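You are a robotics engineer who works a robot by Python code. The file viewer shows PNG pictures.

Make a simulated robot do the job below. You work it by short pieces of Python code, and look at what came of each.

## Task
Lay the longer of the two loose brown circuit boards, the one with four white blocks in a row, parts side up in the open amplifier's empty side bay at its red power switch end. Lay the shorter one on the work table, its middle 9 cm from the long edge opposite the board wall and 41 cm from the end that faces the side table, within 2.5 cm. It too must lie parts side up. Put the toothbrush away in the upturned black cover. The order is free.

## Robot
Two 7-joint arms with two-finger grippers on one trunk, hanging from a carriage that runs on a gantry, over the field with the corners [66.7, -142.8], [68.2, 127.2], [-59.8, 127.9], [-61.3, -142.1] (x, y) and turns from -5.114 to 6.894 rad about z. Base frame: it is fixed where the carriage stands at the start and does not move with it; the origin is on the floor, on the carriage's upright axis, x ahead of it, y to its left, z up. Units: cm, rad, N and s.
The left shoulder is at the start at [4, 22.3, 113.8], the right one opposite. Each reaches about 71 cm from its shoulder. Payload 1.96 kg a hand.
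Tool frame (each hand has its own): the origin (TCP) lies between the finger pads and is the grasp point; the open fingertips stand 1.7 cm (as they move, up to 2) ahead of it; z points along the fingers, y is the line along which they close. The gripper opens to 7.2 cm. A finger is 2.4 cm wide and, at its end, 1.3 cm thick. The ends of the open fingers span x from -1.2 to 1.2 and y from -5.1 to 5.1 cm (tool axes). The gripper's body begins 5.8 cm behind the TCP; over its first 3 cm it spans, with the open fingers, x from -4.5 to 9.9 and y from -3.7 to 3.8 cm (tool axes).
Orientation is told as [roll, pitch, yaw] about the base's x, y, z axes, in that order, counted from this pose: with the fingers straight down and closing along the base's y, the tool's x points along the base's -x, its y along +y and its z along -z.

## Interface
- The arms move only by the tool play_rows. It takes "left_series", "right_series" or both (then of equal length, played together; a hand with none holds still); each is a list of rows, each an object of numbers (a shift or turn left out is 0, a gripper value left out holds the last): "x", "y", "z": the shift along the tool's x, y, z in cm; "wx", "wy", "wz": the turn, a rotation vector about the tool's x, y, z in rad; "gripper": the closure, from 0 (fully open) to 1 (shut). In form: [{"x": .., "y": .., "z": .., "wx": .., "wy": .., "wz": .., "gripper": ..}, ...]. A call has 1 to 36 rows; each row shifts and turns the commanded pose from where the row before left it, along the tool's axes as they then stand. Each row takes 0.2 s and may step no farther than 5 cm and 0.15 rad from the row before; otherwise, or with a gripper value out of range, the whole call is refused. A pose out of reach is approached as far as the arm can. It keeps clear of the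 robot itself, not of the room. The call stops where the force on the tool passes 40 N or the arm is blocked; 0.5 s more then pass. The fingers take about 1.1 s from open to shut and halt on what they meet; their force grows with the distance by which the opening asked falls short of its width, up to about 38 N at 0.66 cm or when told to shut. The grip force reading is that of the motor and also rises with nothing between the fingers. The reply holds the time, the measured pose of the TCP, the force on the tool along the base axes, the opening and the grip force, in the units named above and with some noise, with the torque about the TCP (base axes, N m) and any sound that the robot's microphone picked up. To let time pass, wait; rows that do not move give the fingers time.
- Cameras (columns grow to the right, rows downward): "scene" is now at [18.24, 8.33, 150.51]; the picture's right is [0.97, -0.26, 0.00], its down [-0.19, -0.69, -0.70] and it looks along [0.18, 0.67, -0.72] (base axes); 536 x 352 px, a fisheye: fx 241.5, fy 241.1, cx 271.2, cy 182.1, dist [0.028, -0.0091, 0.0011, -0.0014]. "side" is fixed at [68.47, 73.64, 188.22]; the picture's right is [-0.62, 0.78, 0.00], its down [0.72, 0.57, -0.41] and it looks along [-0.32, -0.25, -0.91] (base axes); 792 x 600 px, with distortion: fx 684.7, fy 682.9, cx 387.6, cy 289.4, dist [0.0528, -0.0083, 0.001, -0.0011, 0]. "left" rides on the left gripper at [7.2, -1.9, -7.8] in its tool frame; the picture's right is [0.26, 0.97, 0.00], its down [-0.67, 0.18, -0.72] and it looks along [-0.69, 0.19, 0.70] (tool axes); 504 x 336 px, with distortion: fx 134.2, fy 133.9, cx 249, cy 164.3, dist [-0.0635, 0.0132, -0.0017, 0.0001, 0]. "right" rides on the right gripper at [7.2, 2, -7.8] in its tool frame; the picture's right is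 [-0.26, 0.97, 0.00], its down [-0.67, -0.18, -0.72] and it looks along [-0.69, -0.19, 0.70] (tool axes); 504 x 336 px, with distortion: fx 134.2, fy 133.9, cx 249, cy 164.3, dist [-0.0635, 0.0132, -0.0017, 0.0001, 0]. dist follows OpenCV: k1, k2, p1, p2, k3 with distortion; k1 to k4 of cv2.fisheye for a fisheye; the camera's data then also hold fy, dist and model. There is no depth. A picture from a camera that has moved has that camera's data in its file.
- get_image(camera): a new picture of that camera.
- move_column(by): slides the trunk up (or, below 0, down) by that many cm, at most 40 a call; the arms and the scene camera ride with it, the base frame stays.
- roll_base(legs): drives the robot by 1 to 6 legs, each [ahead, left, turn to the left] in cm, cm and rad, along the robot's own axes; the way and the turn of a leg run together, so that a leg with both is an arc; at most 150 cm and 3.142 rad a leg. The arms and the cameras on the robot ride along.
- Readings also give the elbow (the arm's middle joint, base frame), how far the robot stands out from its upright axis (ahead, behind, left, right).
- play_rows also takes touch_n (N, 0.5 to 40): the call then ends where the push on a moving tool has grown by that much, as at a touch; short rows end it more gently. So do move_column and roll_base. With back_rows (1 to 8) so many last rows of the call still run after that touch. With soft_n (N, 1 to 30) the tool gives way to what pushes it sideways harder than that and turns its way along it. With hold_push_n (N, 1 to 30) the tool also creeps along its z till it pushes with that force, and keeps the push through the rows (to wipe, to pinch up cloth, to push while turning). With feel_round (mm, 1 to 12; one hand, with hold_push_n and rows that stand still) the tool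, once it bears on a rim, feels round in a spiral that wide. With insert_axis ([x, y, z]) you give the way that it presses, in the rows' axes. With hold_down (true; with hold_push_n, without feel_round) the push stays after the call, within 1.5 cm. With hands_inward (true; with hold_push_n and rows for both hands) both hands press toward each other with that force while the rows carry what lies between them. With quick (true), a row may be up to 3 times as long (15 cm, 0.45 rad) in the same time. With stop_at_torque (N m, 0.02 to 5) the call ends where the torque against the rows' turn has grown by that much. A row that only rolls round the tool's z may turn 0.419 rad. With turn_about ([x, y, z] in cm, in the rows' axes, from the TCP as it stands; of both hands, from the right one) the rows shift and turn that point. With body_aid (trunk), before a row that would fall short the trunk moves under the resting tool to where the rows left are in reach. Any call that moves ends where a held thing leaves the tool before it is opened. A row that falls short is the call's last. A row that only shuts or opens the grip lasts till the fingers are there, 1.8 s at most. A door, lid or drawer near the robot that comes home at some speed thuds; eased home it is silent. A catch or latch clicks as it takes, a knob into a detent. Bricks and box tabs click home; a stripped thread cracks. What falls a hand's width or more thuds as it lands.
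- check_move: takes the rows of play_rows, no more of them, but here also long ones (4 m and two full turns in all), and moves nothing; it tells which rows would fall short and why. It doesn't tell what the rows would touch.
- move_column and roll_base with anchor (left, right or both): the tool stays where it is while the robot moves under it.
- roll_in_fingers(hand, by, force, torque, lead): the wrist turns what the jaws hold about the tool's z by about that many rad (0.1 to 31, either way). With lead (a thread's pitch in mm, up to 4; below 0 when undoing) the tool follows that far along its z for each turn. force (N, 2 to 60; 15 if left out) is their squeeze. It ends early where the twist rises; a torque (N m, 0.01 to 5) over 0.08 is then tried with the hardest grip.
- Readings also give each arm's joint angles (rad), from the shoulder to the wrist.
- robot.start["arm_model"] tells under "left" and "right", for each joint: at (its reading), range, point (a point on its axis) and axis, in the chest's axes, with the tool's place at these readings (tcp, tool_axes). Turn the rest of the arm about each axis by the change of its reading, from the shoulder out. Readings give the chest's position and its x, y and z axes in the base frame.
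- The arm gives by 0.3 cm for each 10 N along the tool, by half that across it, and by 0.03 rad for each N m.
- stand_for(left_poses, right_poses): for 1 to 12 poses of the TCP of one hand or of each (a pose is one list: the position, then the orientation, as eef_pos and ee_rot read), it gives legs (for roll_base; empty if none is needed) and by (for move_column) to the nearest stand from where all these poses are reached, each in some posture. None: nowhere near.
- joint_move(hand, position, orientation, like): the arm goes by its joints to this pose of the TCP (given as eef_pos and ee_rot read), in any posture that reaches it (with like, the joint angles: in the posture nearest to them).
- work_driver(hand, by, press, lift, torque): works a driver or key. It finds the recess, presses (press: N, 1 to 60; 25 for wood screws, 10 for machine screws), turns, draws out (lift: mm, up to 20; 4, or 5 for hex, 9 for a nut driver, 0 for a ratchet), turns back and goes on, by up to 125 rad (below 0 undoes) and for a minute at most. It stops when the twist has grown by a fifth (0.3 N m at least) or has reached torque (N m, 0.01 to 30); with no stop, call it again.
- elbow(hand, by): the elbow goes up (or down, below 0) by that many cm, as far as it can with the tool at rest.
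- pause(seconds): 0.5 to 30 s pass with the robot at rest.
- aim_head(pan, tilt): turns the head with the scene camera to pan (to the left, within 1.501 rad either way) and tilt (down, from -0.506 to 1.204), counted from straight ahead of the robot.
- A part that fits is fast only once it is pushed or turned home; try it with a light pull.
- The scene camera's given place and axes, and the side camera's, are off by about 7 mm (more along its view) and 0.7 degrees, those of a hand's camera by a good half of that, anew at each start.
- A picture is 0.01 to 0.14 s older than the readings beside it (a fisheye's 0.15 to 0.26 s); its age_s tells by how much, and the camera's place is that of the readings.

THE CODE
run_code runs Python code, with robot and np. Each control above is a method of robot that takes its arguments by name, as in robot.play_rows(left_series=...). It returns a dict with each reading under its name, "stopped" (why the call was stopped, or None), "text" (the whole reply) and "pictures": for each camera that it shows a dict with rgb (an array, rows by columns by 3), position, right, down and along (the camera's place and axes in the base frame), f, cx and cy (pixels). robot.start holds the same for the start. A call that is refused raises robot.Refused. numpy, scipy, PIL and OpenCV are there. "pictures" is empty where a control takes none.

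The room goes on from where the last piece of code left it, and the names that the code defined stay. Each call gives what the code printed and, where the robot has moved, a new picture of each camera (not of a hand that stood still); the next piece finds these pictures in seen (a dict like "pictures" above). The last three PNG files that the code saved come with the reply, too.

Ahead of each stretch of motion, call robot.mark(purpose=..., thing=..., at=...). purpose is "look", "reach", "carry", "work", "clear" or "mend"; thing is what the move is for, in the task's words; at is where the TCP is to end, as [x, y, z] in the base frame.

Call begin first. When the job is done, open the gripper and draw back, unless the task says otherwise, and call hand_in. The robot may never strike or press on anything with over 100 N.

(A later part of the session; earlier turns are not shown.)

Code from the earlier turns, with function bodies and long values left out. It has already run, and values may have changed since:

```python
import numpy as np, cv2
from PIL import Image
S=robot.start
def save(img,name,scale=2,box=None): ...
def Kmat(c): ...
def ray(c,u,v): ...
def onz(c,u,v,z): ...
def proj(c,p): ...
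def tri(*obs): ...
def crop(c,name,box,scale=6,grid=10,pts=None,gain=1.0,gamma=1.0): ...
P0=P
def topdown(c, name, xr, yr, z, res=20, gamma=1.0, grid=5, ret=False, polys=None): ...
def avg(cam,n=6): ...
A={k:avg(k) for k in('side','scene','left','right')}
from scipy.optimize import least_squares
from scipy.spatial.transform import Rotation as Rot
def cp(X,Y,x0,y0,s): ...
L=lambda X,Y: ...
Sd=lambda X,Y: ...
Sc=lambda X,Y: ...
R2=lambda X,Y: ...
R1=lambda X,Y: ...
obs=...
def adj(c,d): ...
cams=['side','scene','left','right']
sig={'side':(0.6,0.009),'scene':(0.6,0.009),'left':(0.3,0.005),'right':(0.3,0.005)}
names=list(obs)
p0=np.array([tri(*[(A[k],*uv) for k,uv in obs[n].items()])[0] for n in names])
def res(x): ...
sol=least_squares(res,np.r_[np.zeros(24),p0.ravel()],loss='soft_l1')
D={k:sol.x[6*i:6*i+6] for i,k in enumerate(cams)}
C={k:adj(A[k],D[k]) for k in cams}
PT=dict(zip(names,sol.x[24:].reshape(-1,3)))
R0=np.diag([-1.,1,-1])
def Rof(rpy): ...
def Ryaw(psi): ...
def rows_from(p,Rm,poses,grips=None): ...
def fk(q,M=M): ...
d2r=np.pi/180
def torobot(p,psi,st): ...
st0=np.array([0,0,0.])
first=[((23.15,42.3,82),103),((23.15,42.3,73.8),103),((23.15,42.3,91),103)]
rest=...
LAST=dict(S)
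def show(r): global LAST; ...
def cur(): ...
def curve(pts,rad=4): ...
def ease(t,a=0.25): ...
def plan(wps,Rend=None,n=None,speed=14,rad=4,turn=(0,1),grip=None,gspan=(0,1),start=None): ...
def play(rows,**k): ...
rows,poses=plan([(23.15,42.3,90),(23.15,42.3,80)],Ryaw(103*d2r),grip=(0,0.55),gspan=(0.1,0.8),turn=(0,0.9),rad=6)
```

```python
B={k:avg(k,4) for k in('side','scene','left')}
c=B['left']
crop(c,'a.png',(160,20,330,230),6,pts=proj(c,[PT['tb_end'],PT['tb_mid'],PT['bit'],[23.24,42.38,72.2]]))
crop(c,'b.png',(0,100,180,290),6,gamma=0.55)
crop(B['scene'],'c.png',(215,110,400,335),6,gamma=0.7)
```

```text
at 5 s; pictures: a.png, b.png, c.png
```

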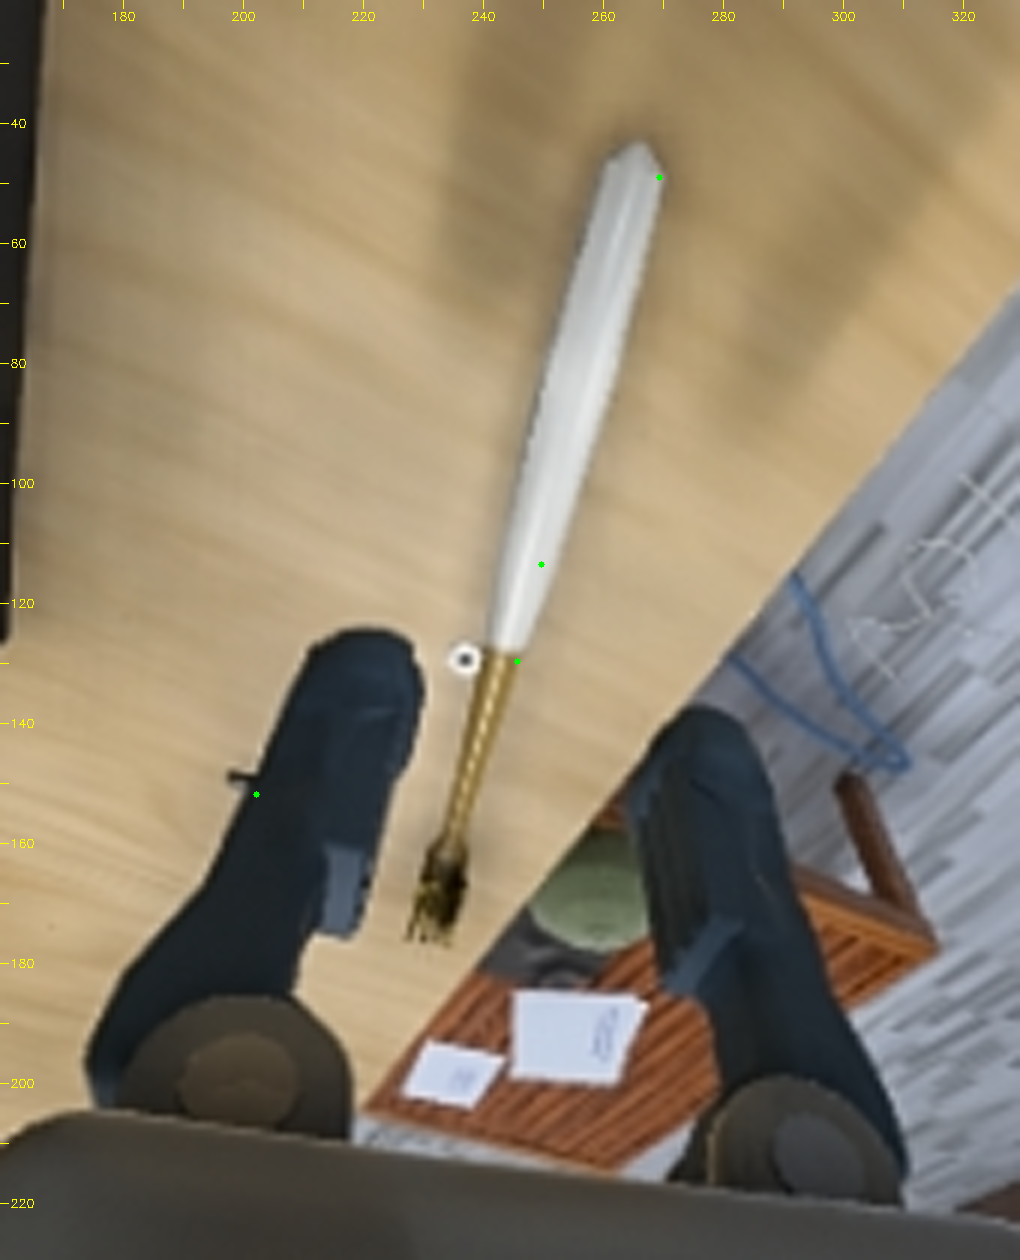

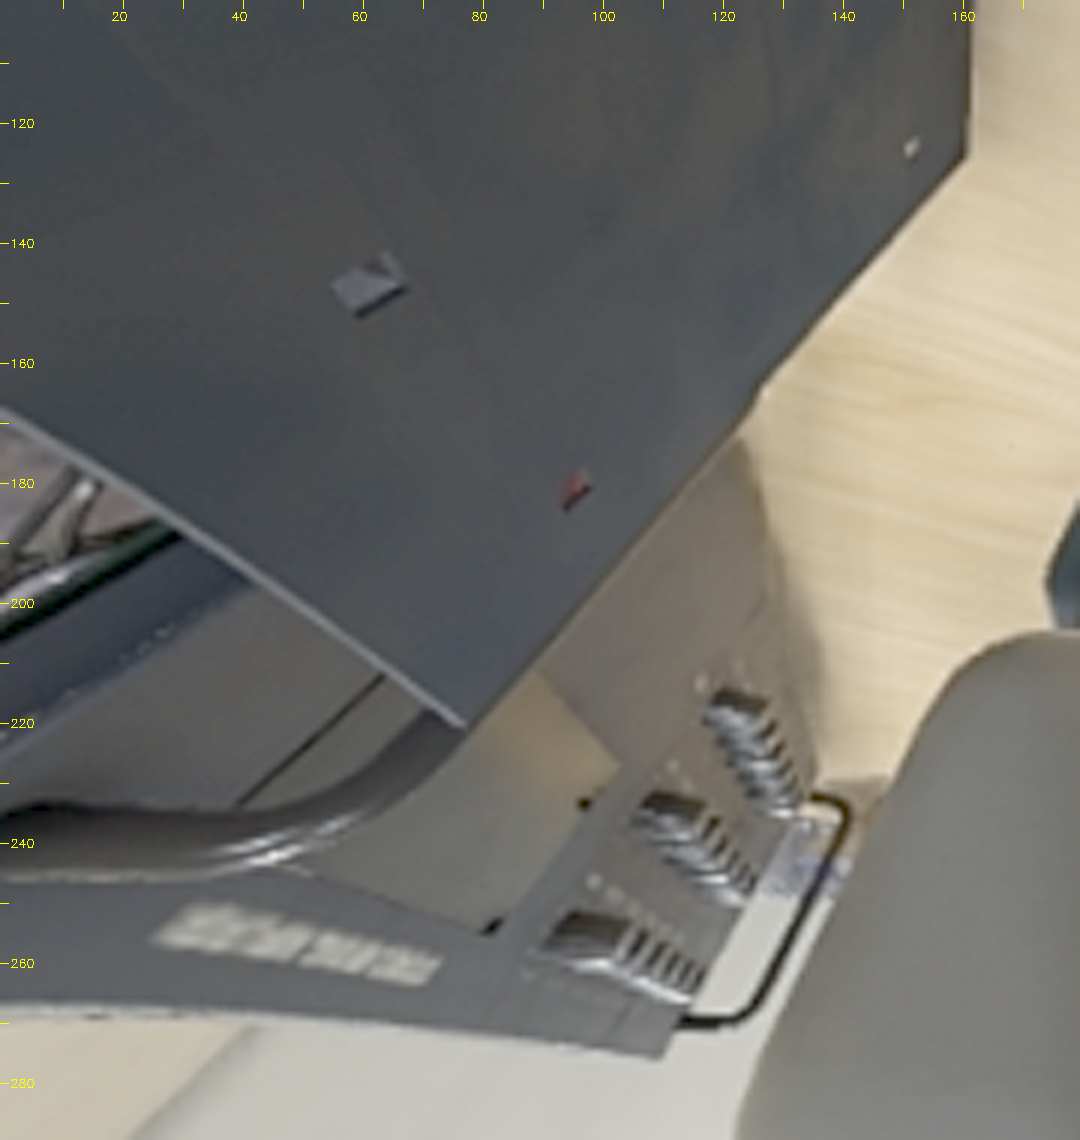

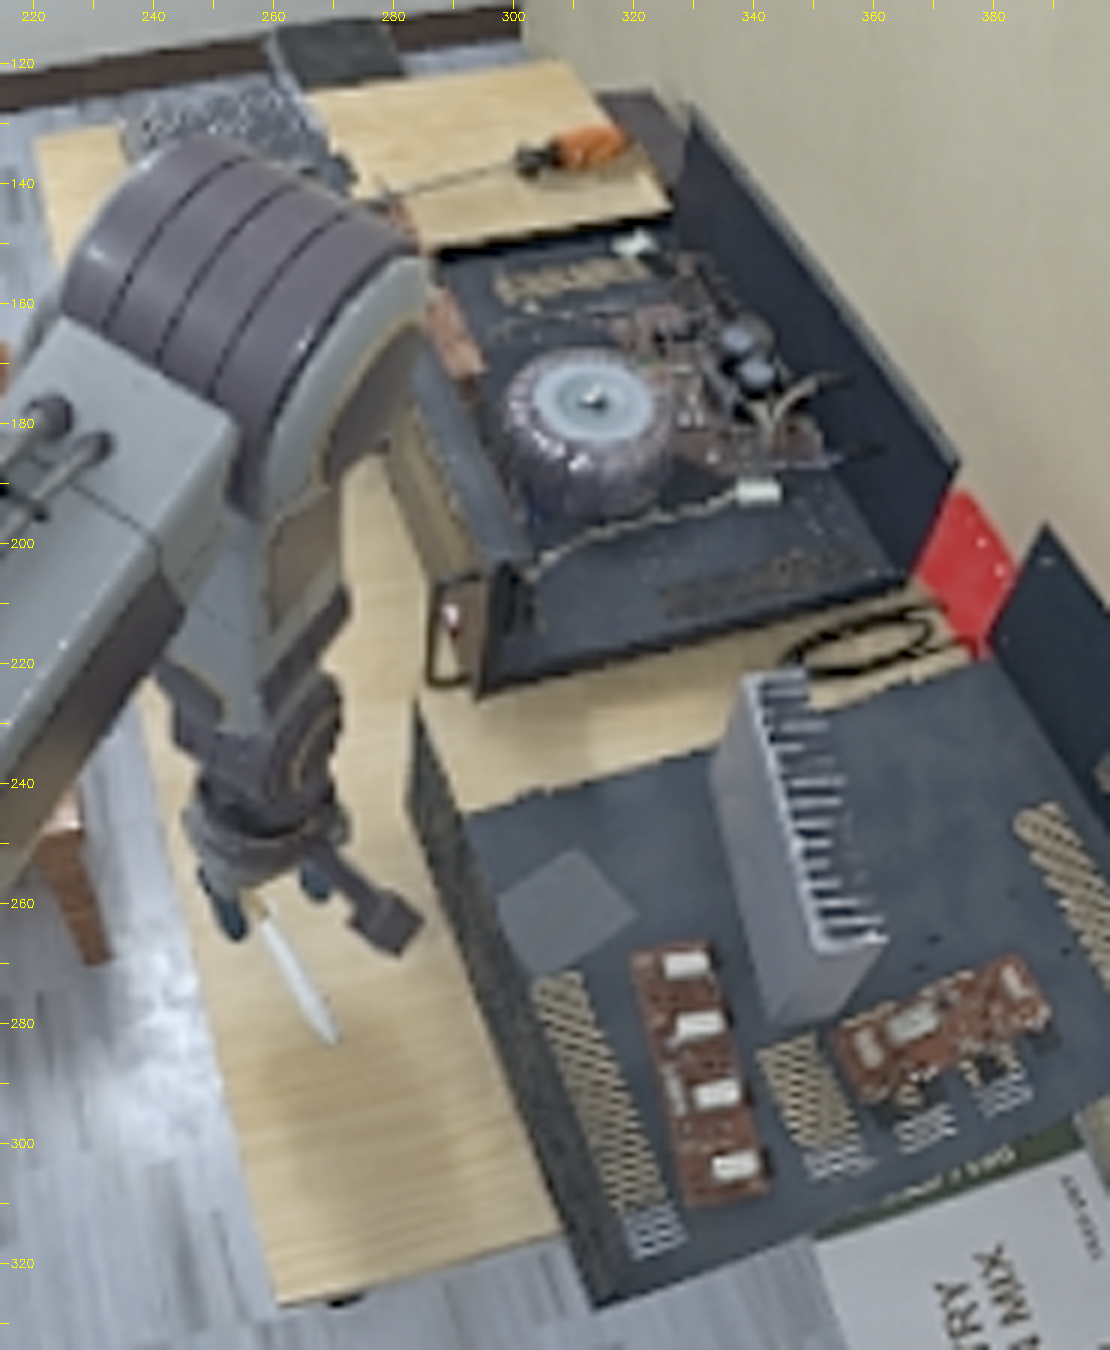

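```python
def adjc(c,d):
    o=dict(c); F=np.stack([c['right'],c['down'],c['along']],1)
    o['position']=np.array(c['position'])+F@d[:3]
    F2=F@Rot.from_rotvec(d[3:]).as_matrix()
    o['right'],o['down'],o['along']=F2.T
    return o
V={'side':('side',A['side']),'scene':('scene',A['scene']),'left':('left',A['left']),'right':('right',A['right']),'l1':('left',B['left'])}
L1=lambda X,Y:cp(X,Y,160,20,6)
obs['tb_end']['l1']=L1(642,141);obs['tb_mid']['l1']=L1(507,650)
obs['washer']={'l1':L1(465,659),'side':Sd(1078,280),'left':L(831,416)}
obs['covb-+']['l1']=cp(968,158,0,100,6);obs['cov-+']['l1']=cp(467,728,0,100,6)
obs['cov++'].pop('side',None);obs['ampback'].pop('side',None)
obs['paper1']={'l1':L1(512,989),'side':(716.5,413.5),'scene':(171,225)}
obs.pop('paper1')
def BA(verbose=True,zprior={}):
    global D,PT
    names=list(obs)
    p0=np.array([tri(*[(V[k][1],*uv) for k,uv in obs[n].items()])[0] for n in names])
    idx={k:[i for i,n in enumerate(names) if k in obs[n]] for k in V}
    def res(x):
        pts=x[24:].reshape(-1,3); r=[]
        for k,(t,c) in V.items():
            if not idx[k]: continue
            i=cams.index(t); cc=adjc(c,x[6*i:6*i+6])
            uv=np.array([obs[names[j]][k] for j in idx[k]])
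            dist=np.linalg.norm(pts[idx[k]]-cc['position'],axis=1)
            sg=np.sqrt(0.5**2+(0.06*c['f']/dist)**2) if t in('left','right') else np.full(len(dist),0.5)
            r+=list(((proj(cc,pts[idx[k]])-uv)/sg[:,None]).ravel())
        for i,k in enumerate(cams): r+=list(x[6*i:6*i+3]/sig[k][0])+list(x[6*i+3:6*i+6]/sig[k][1])
        for n,(z,s) in zprior.items(): r.append((pts[names.index(n)][2]-z)/s)
        return np.array(r)
    sol=least_squares(res,np.r_[np.zeros(24),p0.ravel()],loss='soft_l1',f_scale=1.5)
    D={k:sol.x[6*i:6*i+6] for i,k in enumerate(cams)}
    PT=dict(zip(names,sol.x[24:].reshape(-1,3)))
    for k in cams: print(k,D[k].round(4))
    if verbose:
        for n in names: print(n,PT[n].round(2),{k:round(float(np.linalg.norm(proj(cam(k),PT[n])[0]-uv)),1) for k,uv in obs[n].items()})
def cam(k): return adjc(V[k][1],D[V[k][0]])
BA()
def intool(c,u,v,xt,p,Rm):
    o,d=ray(c,u,v);o=Rm.T@(o-p);d=Rm.T@d
    return (o+d*(xt-o[0])/d[0]).round(2)
p,Rm=cur()
for nm,XY,xt in[('Rpad back near',(745,922),1.2),('Rpad back near inner',(722,917),1.2),('Rpad back far inner',(662,990),-1.2),('Rpad tip near',(678,760),1.2),('Rpad tip far',(630,790),-1.2),('Lpad back near inner',(366,846),1.2),('Lpad back far inner',(358,937),-1.2),('Ltip near',(415,700),1.2),('Lpivot',(243,1080),1.2),('Rpivot',(818,1157),1.2)]:
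    print(nm,intool(cam('l1'),*L1(*XY),xt,p,Rm),intool(cam('l1'),*L1(*XY),xt*.75,p,Rm))
```

```text
side [-0.2007 -0.4974  0.0606 -0.0055  0.0011 -0.0012]
scene [-0.1597  0.1335  0.3496 -0.0006 -0.0054  0.0009]
left [ 0.0166  0.3259  0.0376  0.0024 -0.0042 -0.0004]
right [ 0.0018  0.0379  0.2222 -0.0055  0.0005 -0.0005]
tcorner [18.27 22.75 71.73] {'side': 0.4, 'left': 0.2, 'scene': 0.3}
tb_end [24.95 36.08 72.26] {'side': 0.1, 'left': 0.1, 'scene': 0.4, 'l1': 0.3}
tb_mid [22.97 44.59 72.5 ] {'side': 0.4, 'left': 0.5, 'scene': 0.4, 'l1': 0.2}
bit [27.13 51.39 72.27] {'side': 0.1, 'left': 0.2, 'scene': 0.2}
L-- [40.24 21.41 72.39] {'side': 0.1, 'right': 0.4, 'scene': 0.3, 'left': 0.2}
L-+ [42.58 36.78 72.41] {'side': 0.1, 'right': 0.2, 'scene': 0.2, 'left': 0.2}
L++ [47.22 36.07 72.6 ] {'side': 0.1, 'scene': 0.3, 'left': 0.5}
L+- [44.76 20.72 72.32] {'side': 0.1, 'right': 0.3, 'scene': 0.1}
S-- [51.86 23.51 72.23] {'side': 0.1, 'right': 0.3, 'scene': 0.4}
S-+ [52.08 28.55 72.17] {'right': 0.2, 'scene': 0.3, 'left': 0.5}
S++ [65.18 28.75 72.55] {'side': 0.1, 'right': 0.5, 'scene': 0.5}
S+- [65.32 23.97 72.44] {'side': 0.2, 'right': 0.3, 'scene': 0.6}
H-- [48.64 29.88 82.6 ] {'side': 0.0, 'right': 0.3, 'scene': 0.2, 'left': 0.2}
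H-+ [51.93 46.96 82.67] {'side': 0.0, 'right': 0.1, 'scene': 0.1, 'left': 0.2}
H+- [52.62 29.16 82.65] {'side': 0.0, 'right': 0.3, 'scene': 0.4}
H++ [55.9  46.22 82.76] {'side': 0.1, 'scene': 0.1}
Hb-+ [52.07 47.04 72.13] {'side': 0.1, 'left': 0.4, 'right': 0.4, 'scene': 0.1}
Hb-- [48.56 29.83 72.22] {'left': 0.3, 'right': 0.3, 'scene': 0.7}
conn [61.68 62.94 78.64] {'side': 0.1, 'scene': 0.1, 'right': 0.2}
toroid [53.54 73.29 79.6 ] {'side': 0.0, 'left': 0.2, 'scene': 0.3}
cov-- [33.59 17.67 84.71] {'side': 0.3, 'left': 0.4}
cov-+ [32.96 49.73 84.9 ] {'side': 0.2, 'left': 0.6, 'l1': 0.3}
covb-+ [32.94 49.76 72.15] {'side': 0.2, 'left': 0.5, 'l1': 0.3}
cov++ [75.73 50.7  84.66] {'left': 0.2, 'scene': 0.1, 'right': 0.1}
cov+- [75.98 18.7  85.12] {'side': 0.1, 'scene': 0.2}
ampback [70.76 55.11 86.66] {'right': 0.2, 'scene': 0.4, 'left': 0.4}
vent0 [53.96 60.94 73.34] {'side': 0.3, 'right': 0.3, 'scene': 0.5}
sheet [42.02 44.51 72.35] {'side': 0.5, 'left': 0.3, 'scene': 0.6, 'right': 0.2}
sheet2 [44.01 38.92 72.16] {'side': 0.0, 'left': 0.3, 'scene': 0.4, 'right': 0.2}
plug [ 48.31 -18.99  -0.85] {'side': 0.1, 'left': 0.5, 'right': 0.6}
tie3 [56.12 66.27 74.3 ] {'side': 0.4, 'right': 0.6}
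washer [23.58 45.47 72.11] {'l1': 0.1, 'side': 0.0, 'left': 0.1}
Rpad back near [ 1.2   1.84 -2.63] [ 0.9   2.04 -2.34]
Rpad back near inner [ 1.2   1.58 -2.62] [ 0.9   1.76 -2.33]
Rpad back far inner [-1.2   1.95 -1.8 ] [-0.9   1.8  -2.04]
Rpad tip near [ 1.2   1.41 -0.07] [0.9  1.59 0.37]
Rpad tip far [-1.2   1.82  2.24] [-0.9   1.68  1.85]
Lpad back near inner [ 1.2  -2.07 -2.57] [ 0.9  -2.09 -2.27]
Lpad back far inner [-1.2  -2.03 -1.77] [-0.9  -2.03 -2.01]
Ltip near [ 1.2  -1.89 -0.04] [ 0.9  -1.9   0.39]
Lpivot [ 1.2  -2.57 -5.15] [ 0.9  -2.61 -4.99]
Rpivot [ 1.2   2.04 -5.16] [ 0.9   2.25 -5.01]
at 5 s; pictures: none, as the robot has not moved
```

```python
def down_rows(target,Rend,slow=0.9,step=0.12,fast=0.5,via=None):
    p,Rm=cur();target=np.array(target,float);mid=target+[0,0,slow]
    pts=[p]+([np.array(v,float) for v in via] if via else [])+[mid]
    out,s=curve(pts,1.0);n=max(1,int(np.ceil(s[-1]/fast)))
    w=Rot.from_matrix(Rm.T@Rend).as_rotvec()
    poses=[(np.array([np.interp(s[-1]*t,s,out[:,k]) for k in range(3)]),Rm@Rot.from_rotvec(w*min(1,t*1.5)).as_matrix()) for t in np.arange(1,n+1)/n]
    m=int(np.ceil(slow/step))
    poses+=[(mid+(target-mid)*t,Rend) for t in np.arange(1,m+1)/m]
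    return rows_from(p,Rm,poses)
robot.mark(purpose='reach',thing='toothbrush',at=[23.47,42.3,74.0])
rows=down_rows((23.47,42.3,73.55),Ryaw(103*d2r),slow=1.1,via=[(23.47,42.3,77)])
print(len(rows))
r=play(rows,touch_n=2.5)
```

```text
21
stop: stopped in row 20 (left hand): the force on the tool changed by as much as was asked; the commanded pose now lies on the row's line, as far along as the tool got | t 9.1 pos [23.24, 42.28, 73.91] rot [0.001, -0.003, 1.798] F [-0.3, -0.1, -1.0] M [0.0, -0.01, -0.03] gap 3.29 grip 0.0
 q [1.92, 0.623, -0.389, 1.888, -0.169, 0.031, 1.089] elbow [24.31, 38.27, 118.3] chest [-0.13, 0.0, 113.78]
  * left joints allow a turn about the tool's z of: [4.712, -2.269]
  * stopped in row 20 (left hand): the force on the tool changed by as much as was asked; the commanded pose now lies on the row's line, as far along as the tool got
at 9 s; pictures: scene, left, side
```

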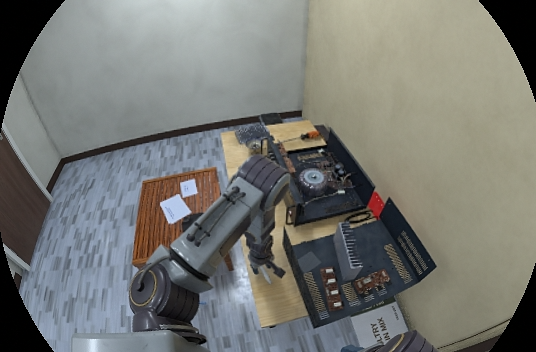

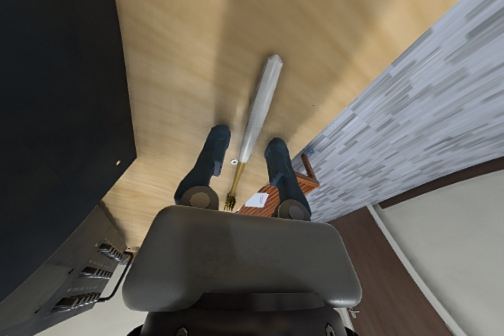

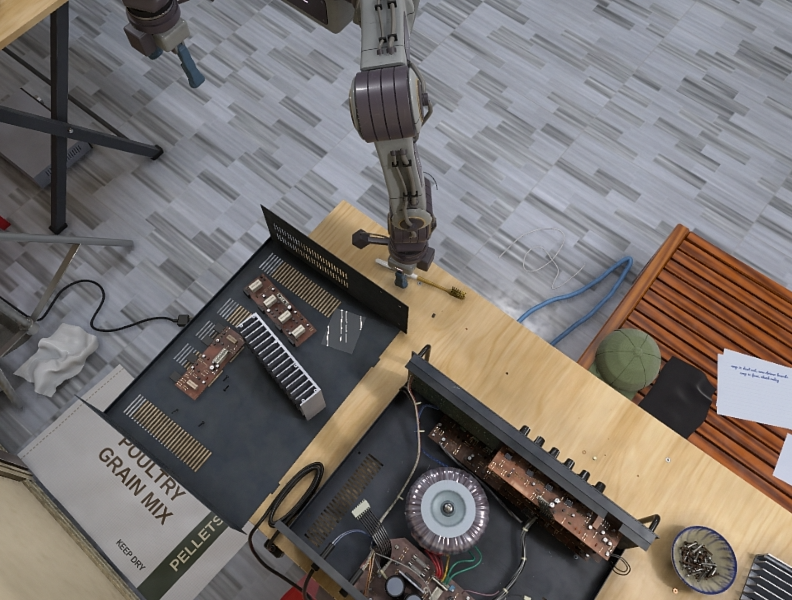

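```python
V['l2']=('left',avg('left',3))
crop(V['l2'][1],'a.png',(100,30,330,230),5,pts=proj(cam('l2'),[PT['tb_end'],PT['tb_mid'],PT['washer'],PT['covb-+']]))
r=play([{'y':-0.15,'z':-0.04,'gripper':0.7},{'gripper':0.85},{'gripper':1.0}])
```

```text
stop: None | t 10.5 pos [23.19, 42.41, 74.49] rot [0.007, 0.001, 1.799] F [-4.8, -2.9, 15.7] M [-0.07, 0.19, 0.09] gap 0.56 grip 27.0
 q [1.939, 0.62, -0.401, 1.897, -0.169, 0.017, 1.089] elbow [24.28, 38.54, 118.89] chest [-0.18, 0.03, 113.81]
  * left joints allow a turn about the tool's z of: [4.712, -2.269]
at 11 s; pictures: scene, left, side, a.png
```

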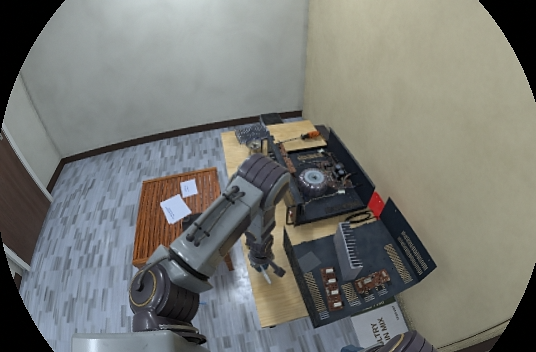

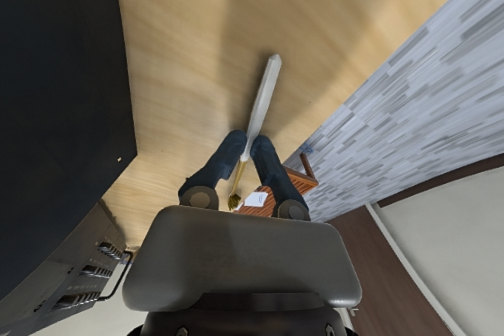

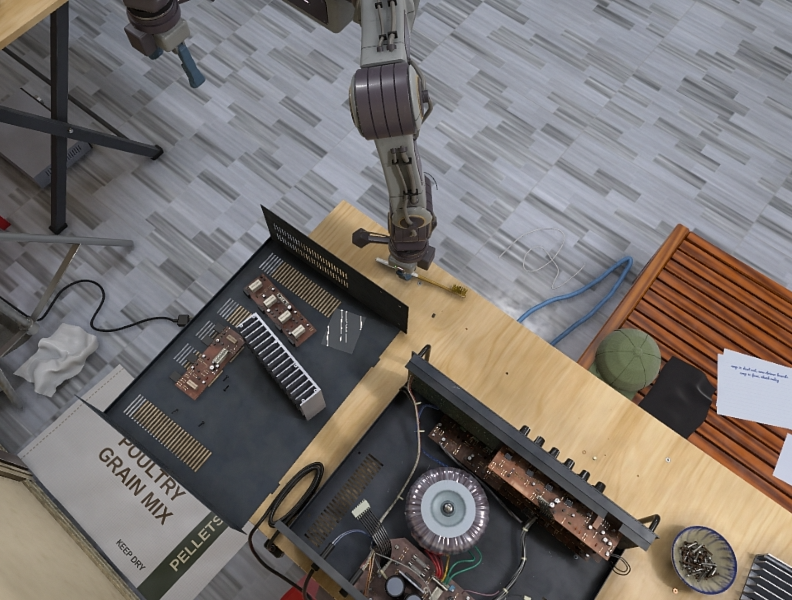

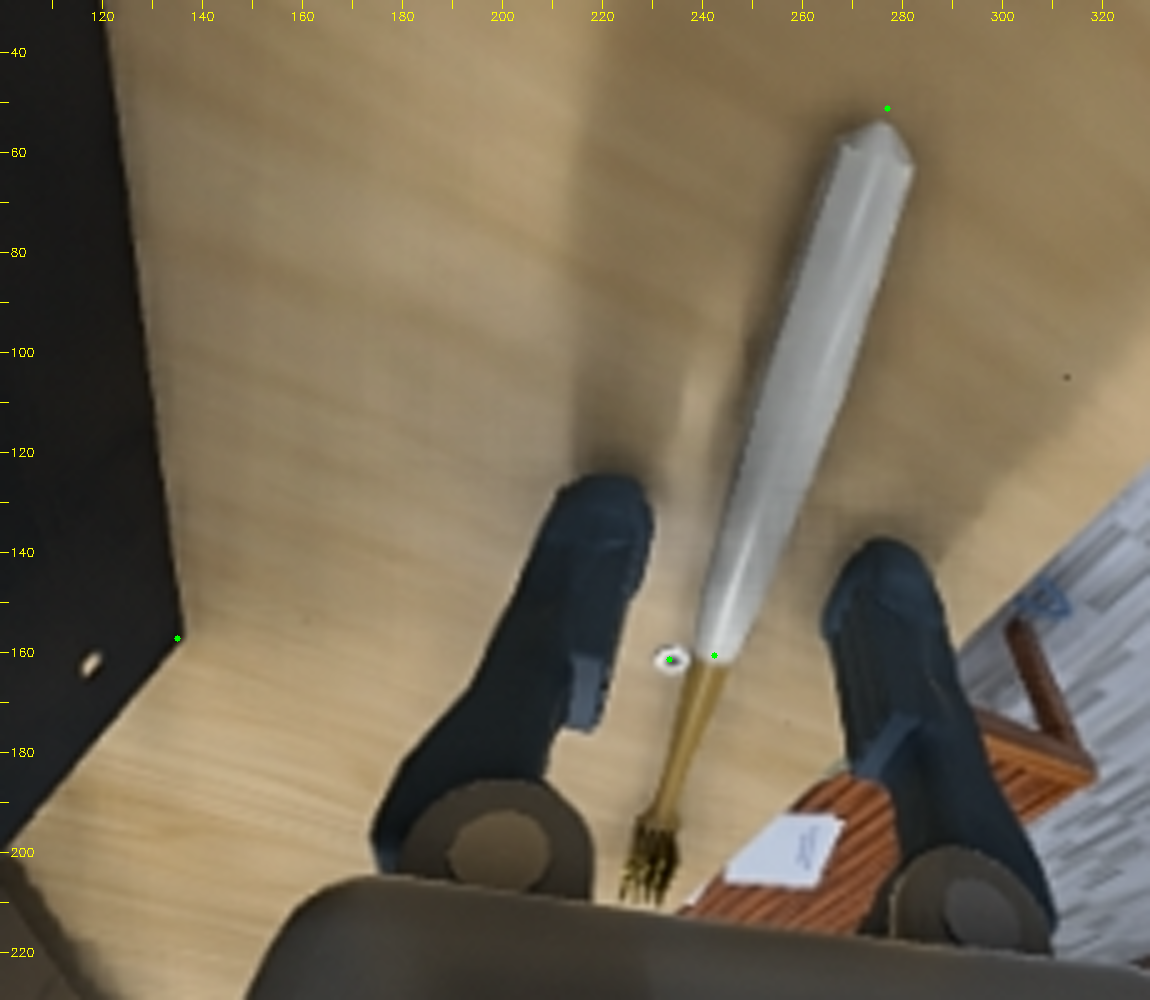

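```python
G={k:avg(k,4) for k in('side','scene','left')}
crop(G['left'],'a.png',(170,40,330,225),7,gamma=0.6)
crop(G['side'],'b.png',(350,230,480,320),11,gamma=0.7)
crop(G['scene'],'c.png',(230,230,300,300),14,gamma=0.7)
```

```text
at 11 s; pictures: a.png, b.png, c.png
```

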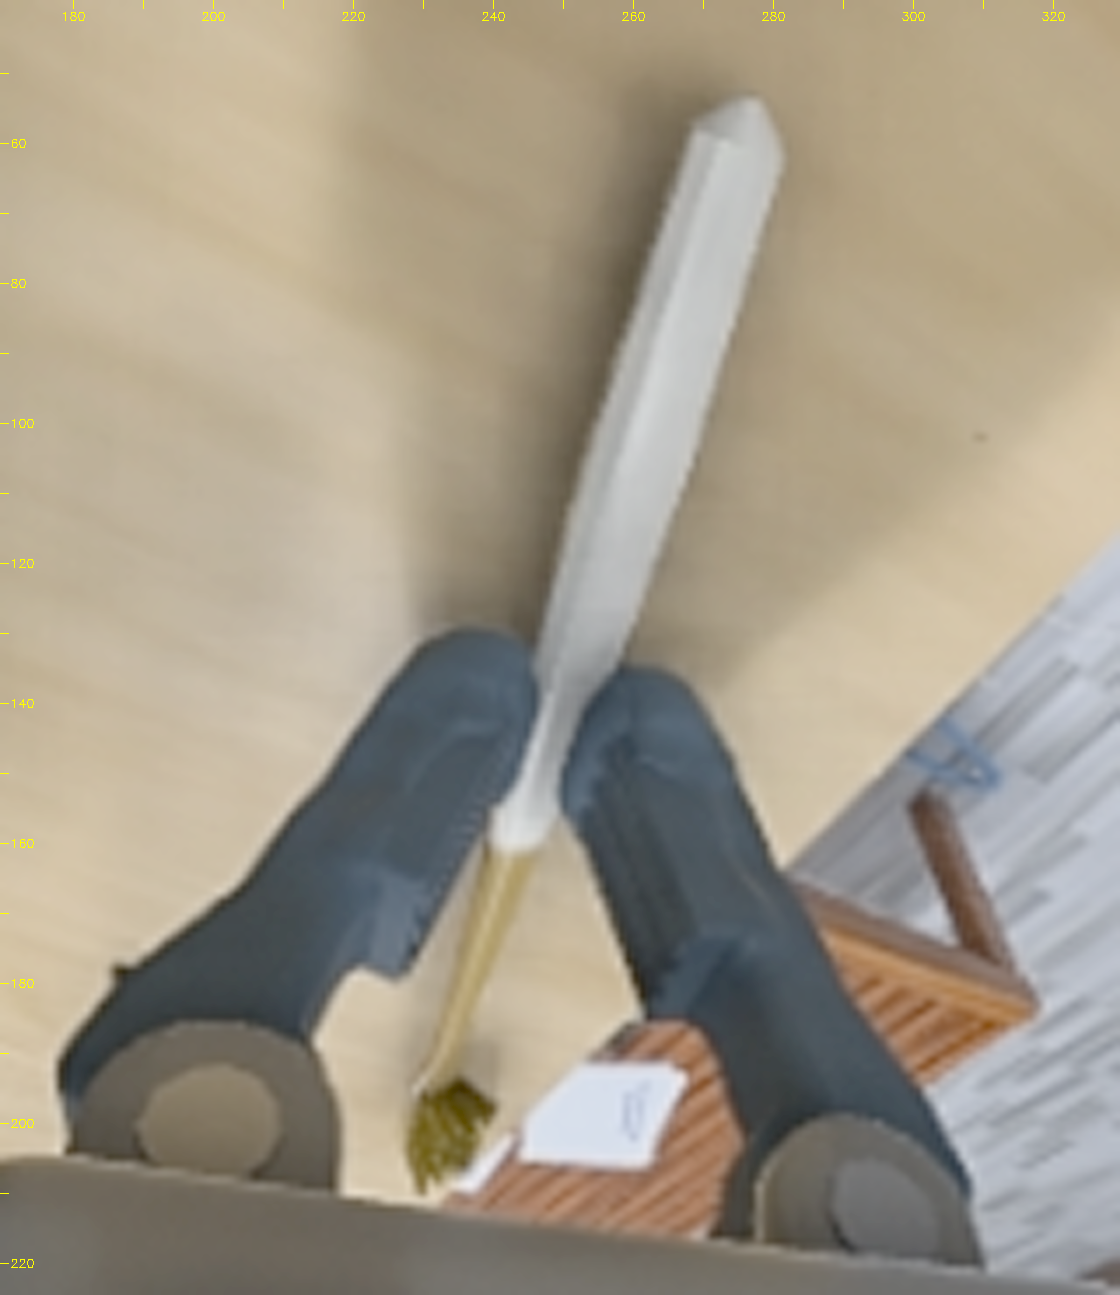

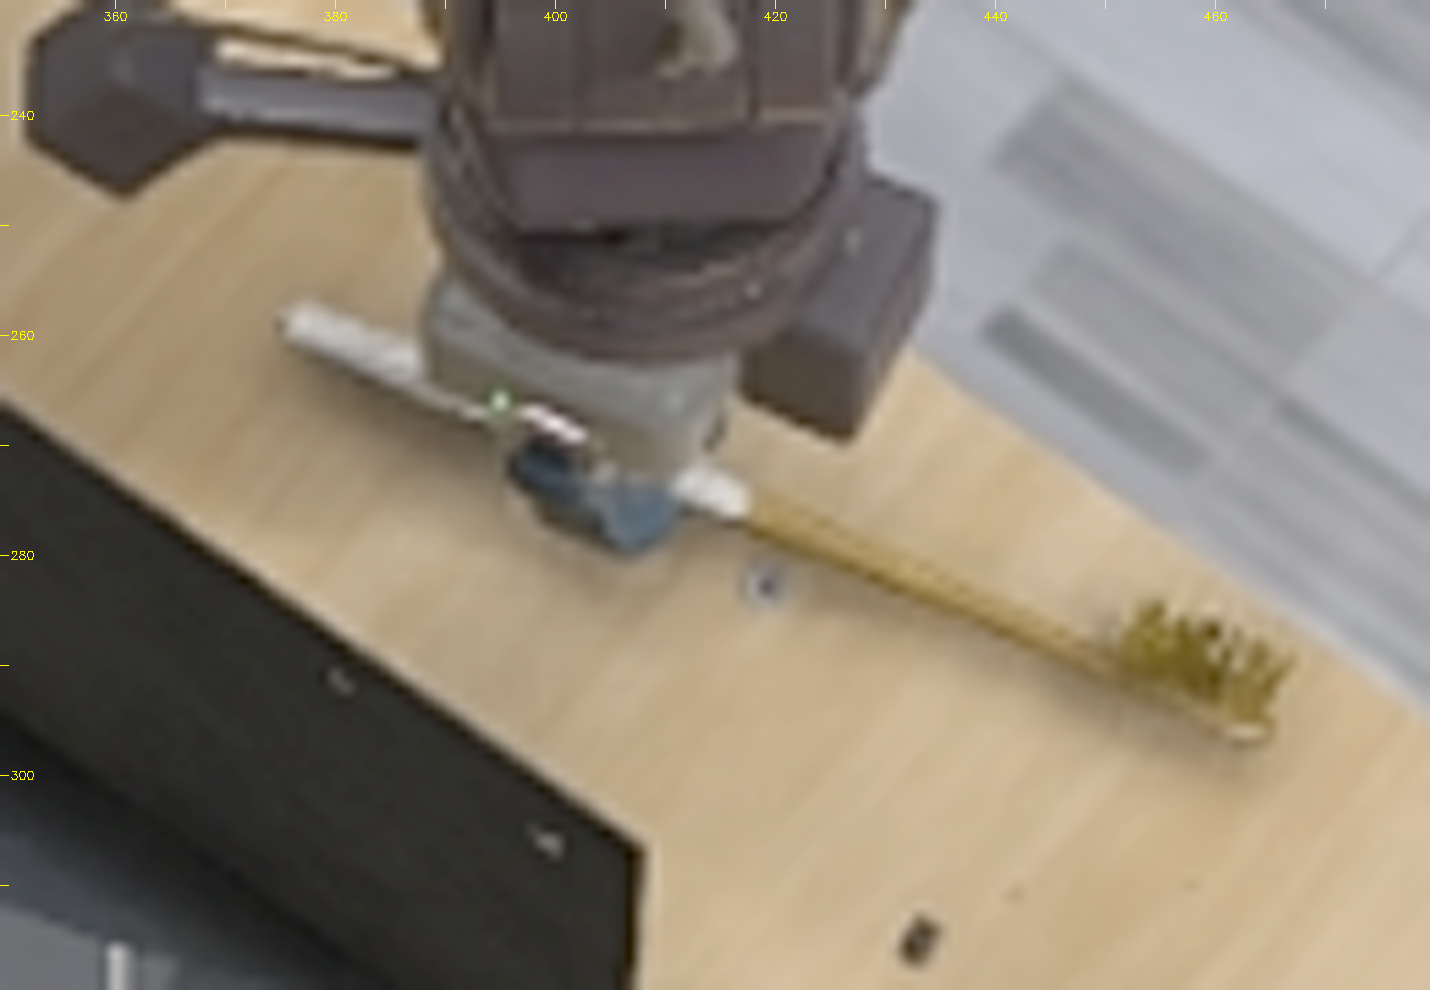

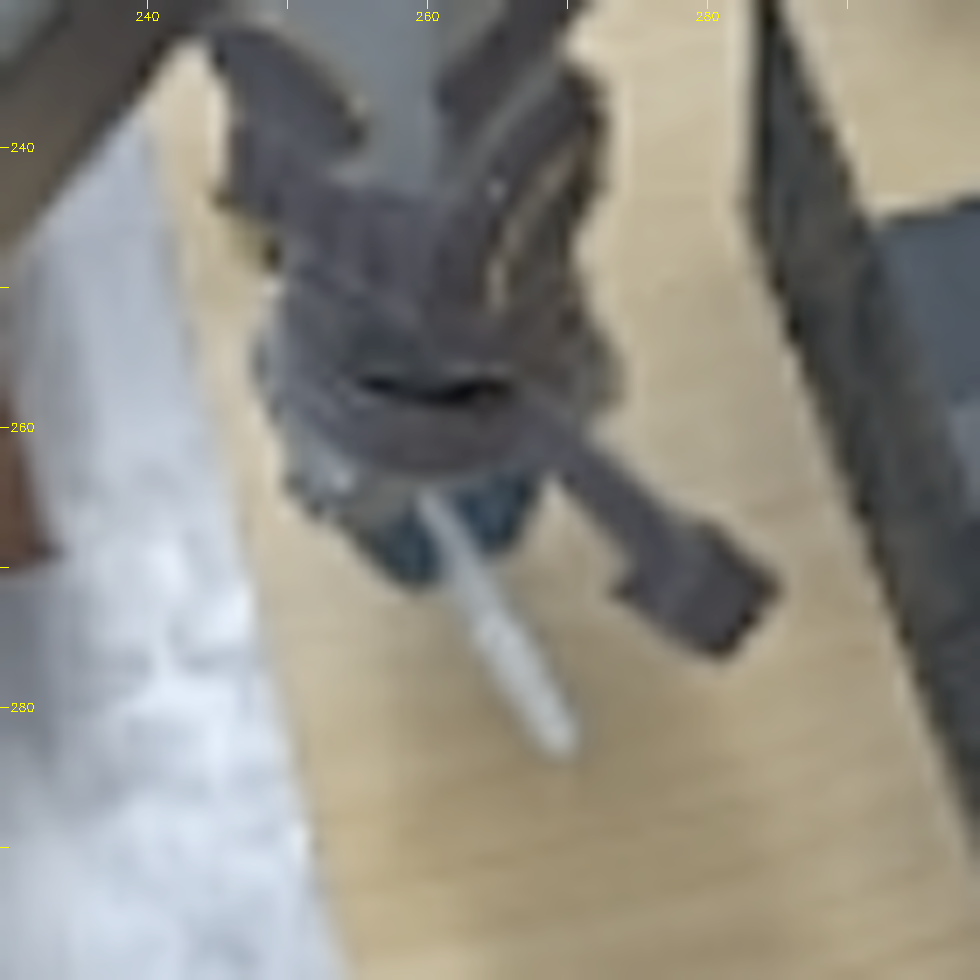

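```python
robot.mark(purpose='carry',thing='toothbrush',at=[63.5,38.8,74.5])
r=play([{'z':-a} for a in(0.15,0.2,0.25,0.3,0.4,0.5,0.6)])
G={k:avg(k,3) for k in('side','left')}
crop(G['left'],'a.png',(170,20,330,225),6,gamma=0.6)
crop(G['side'],'b.png',(350,230,480,320),9,gamma=0.7)
```

```text
stop: stopped in row 5 (left hand): the held thing left the tool; the commanded pose is now the measured one | t 11.8 pos [23.51, 42.5, 75.07] rot [0.001, 0.0, 1.799] F [0.0, 0.0, -0.1] M [-0.02, 0.0, 0.0] gap 0.0 grip 24.9
 q [1.972, 0.614, -0.419, 1.915, -0.169, 0.014, 1.084] elbow [24.17, 38.28, 119.43] chest [-0.13, 0.0, 113.78]
  * left joints allow a turn about the tool's z of: [4.538, -2.269]
  * stopped in row 5 (left hand): the held thing left the tool; the commanded pose is now the measured one
at 12 s; pictures: scene, left, side, a.png, b.png
```

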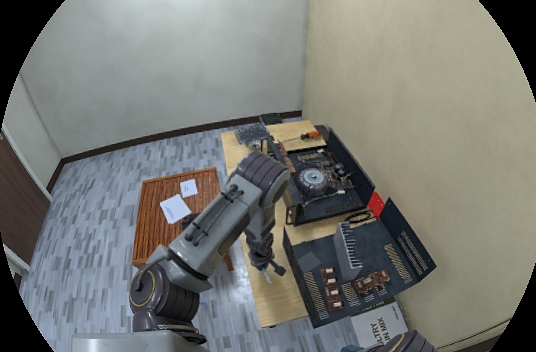

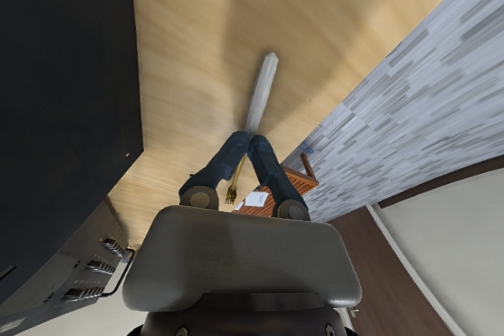

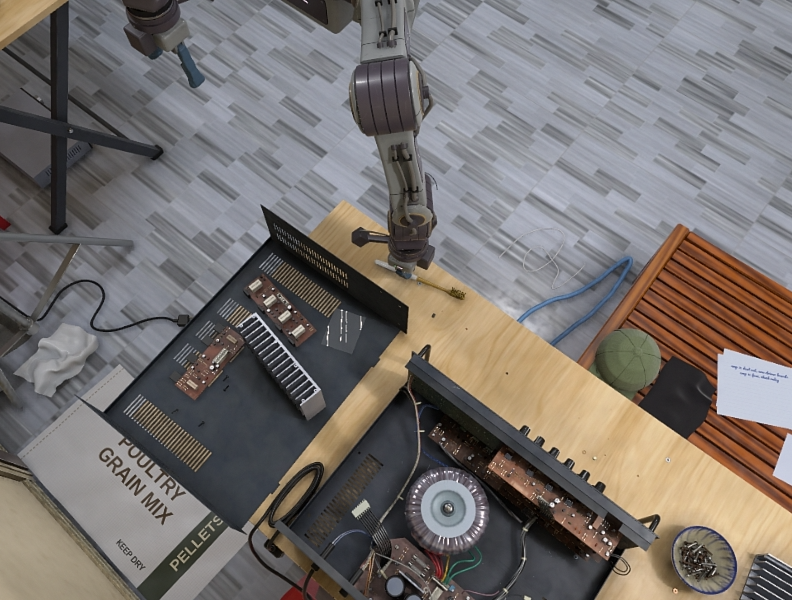

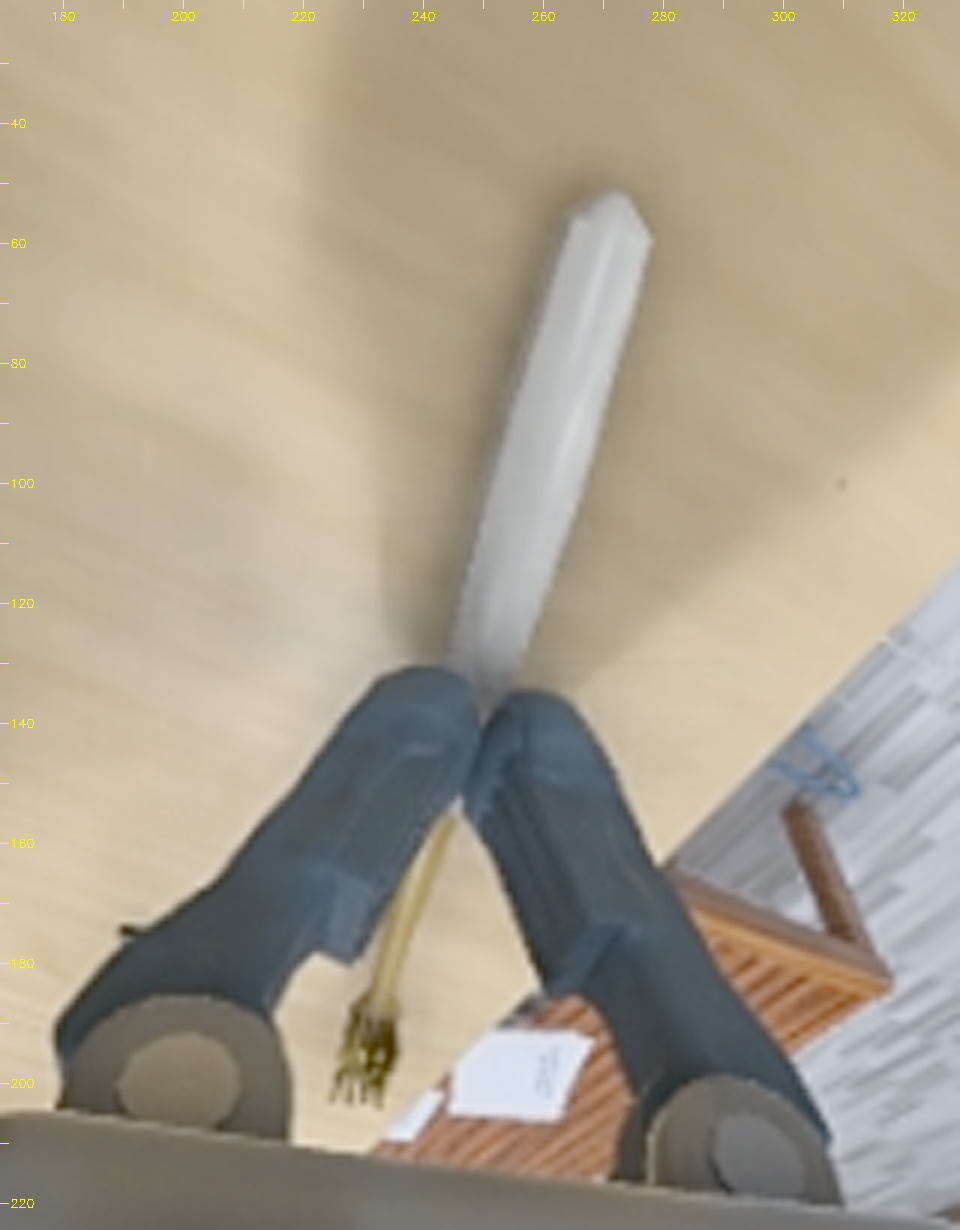

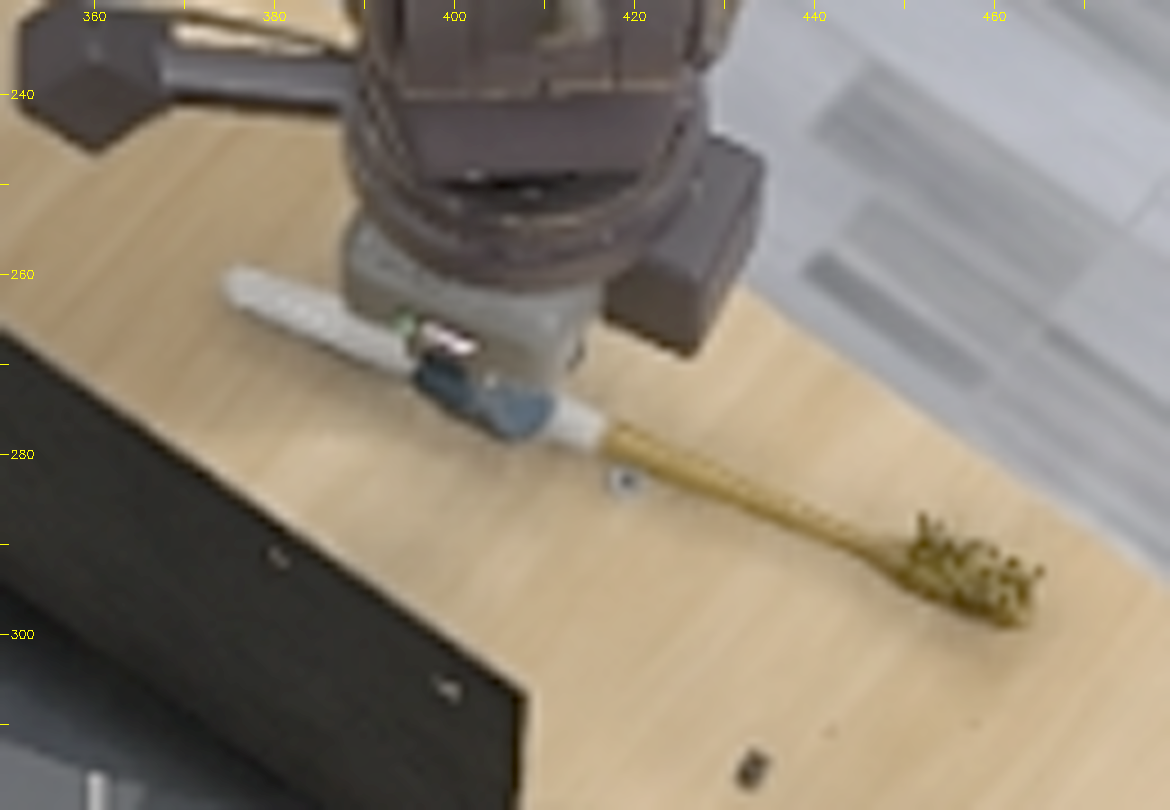

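```python
def toolview(c,p,Rm,xt,yr=(-5.5,5.5),zr=(-6,3.5),res=70,gamma=0.6):
    ys=np.arange(*yr,1/res);zs=np.arange(*zr,1/res)
    Z,Y=np.meshgrid(zs,ys,indexing='ij')
    pts=np.stack([np.full(Z.size,xt),Y.ravel(),Z.ravel()],1)@Rm.T+p
    uv=proj(c,pts).astype(np.float32).reshape(Z.shape+(2,))
    im=cv2.remap(c['rgb'],uv[...,0],uv[...,1],cv2.INTER_CUBIC);im=(255*(im/255.)**gamma).astype(np.uint8);ov=im.copy()
    for y in range(int(np.ceil(yr[0])),int(yr[1])+1): cv2.line(ov,(int((y-yr[0])*res),0),(int((y-yr[0])*res),im.shape[0]),(0,255,255),1);cv2.putText(im,str(y),(int((y-yr[0])*res),12),0,.5,(255,0,0),1)
    for z in range(int(np.ceil(zr[0])),int(zr[1])+1): cv2.line(ov,(0,int((z-zr[0])*res)),(im.shape[1],int((z-zr[0])*res)),(0,255,255),1);cv2.putText(im,str(z),(0,int((z-zr[0])*res)),0,.5,(255,0,0),1)
    return cv2.addWeighted(im,.7,ov,.3,0)
def toolpose(c):
    F=np.stack([c['right'],c['down'],c['along']],1);Rm=F@Fc.T
    return np.array(c['position'])-Rm@pc,Rm
Rs=Rof(S['left_ee_rot']);c=P0['left']
Fc=Rs.T@np.stack([c['right'],c['down'],c['along']],1);pc=Rs.T@(c['position']-np.array(S['left_eef_pos']));print(pc)
a=toolview(cam('l1'),*toolpose(V['l1'][1]),0.9,zr=(-3,3.5))
b=toolview(adjc(G['left'],D['left']),*toolpose(G['left']),0.9,zr=(-3,3.5))
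Image.fromarray(np.vstack([a,b])).save('a.png')
topdown(adjc(G['left'],D['left']),'b.png',(19,28),(34,56),72.3,60,gamma=0.7,grid=1)
crop(A['scene'],'c.png',(260,205,305,260),18,gamma=0.6)
```

```text
[ 7.13820643 -1.8128155  -7.83639004]
at 12 s; pictures: a.png, b.png, c.png
```

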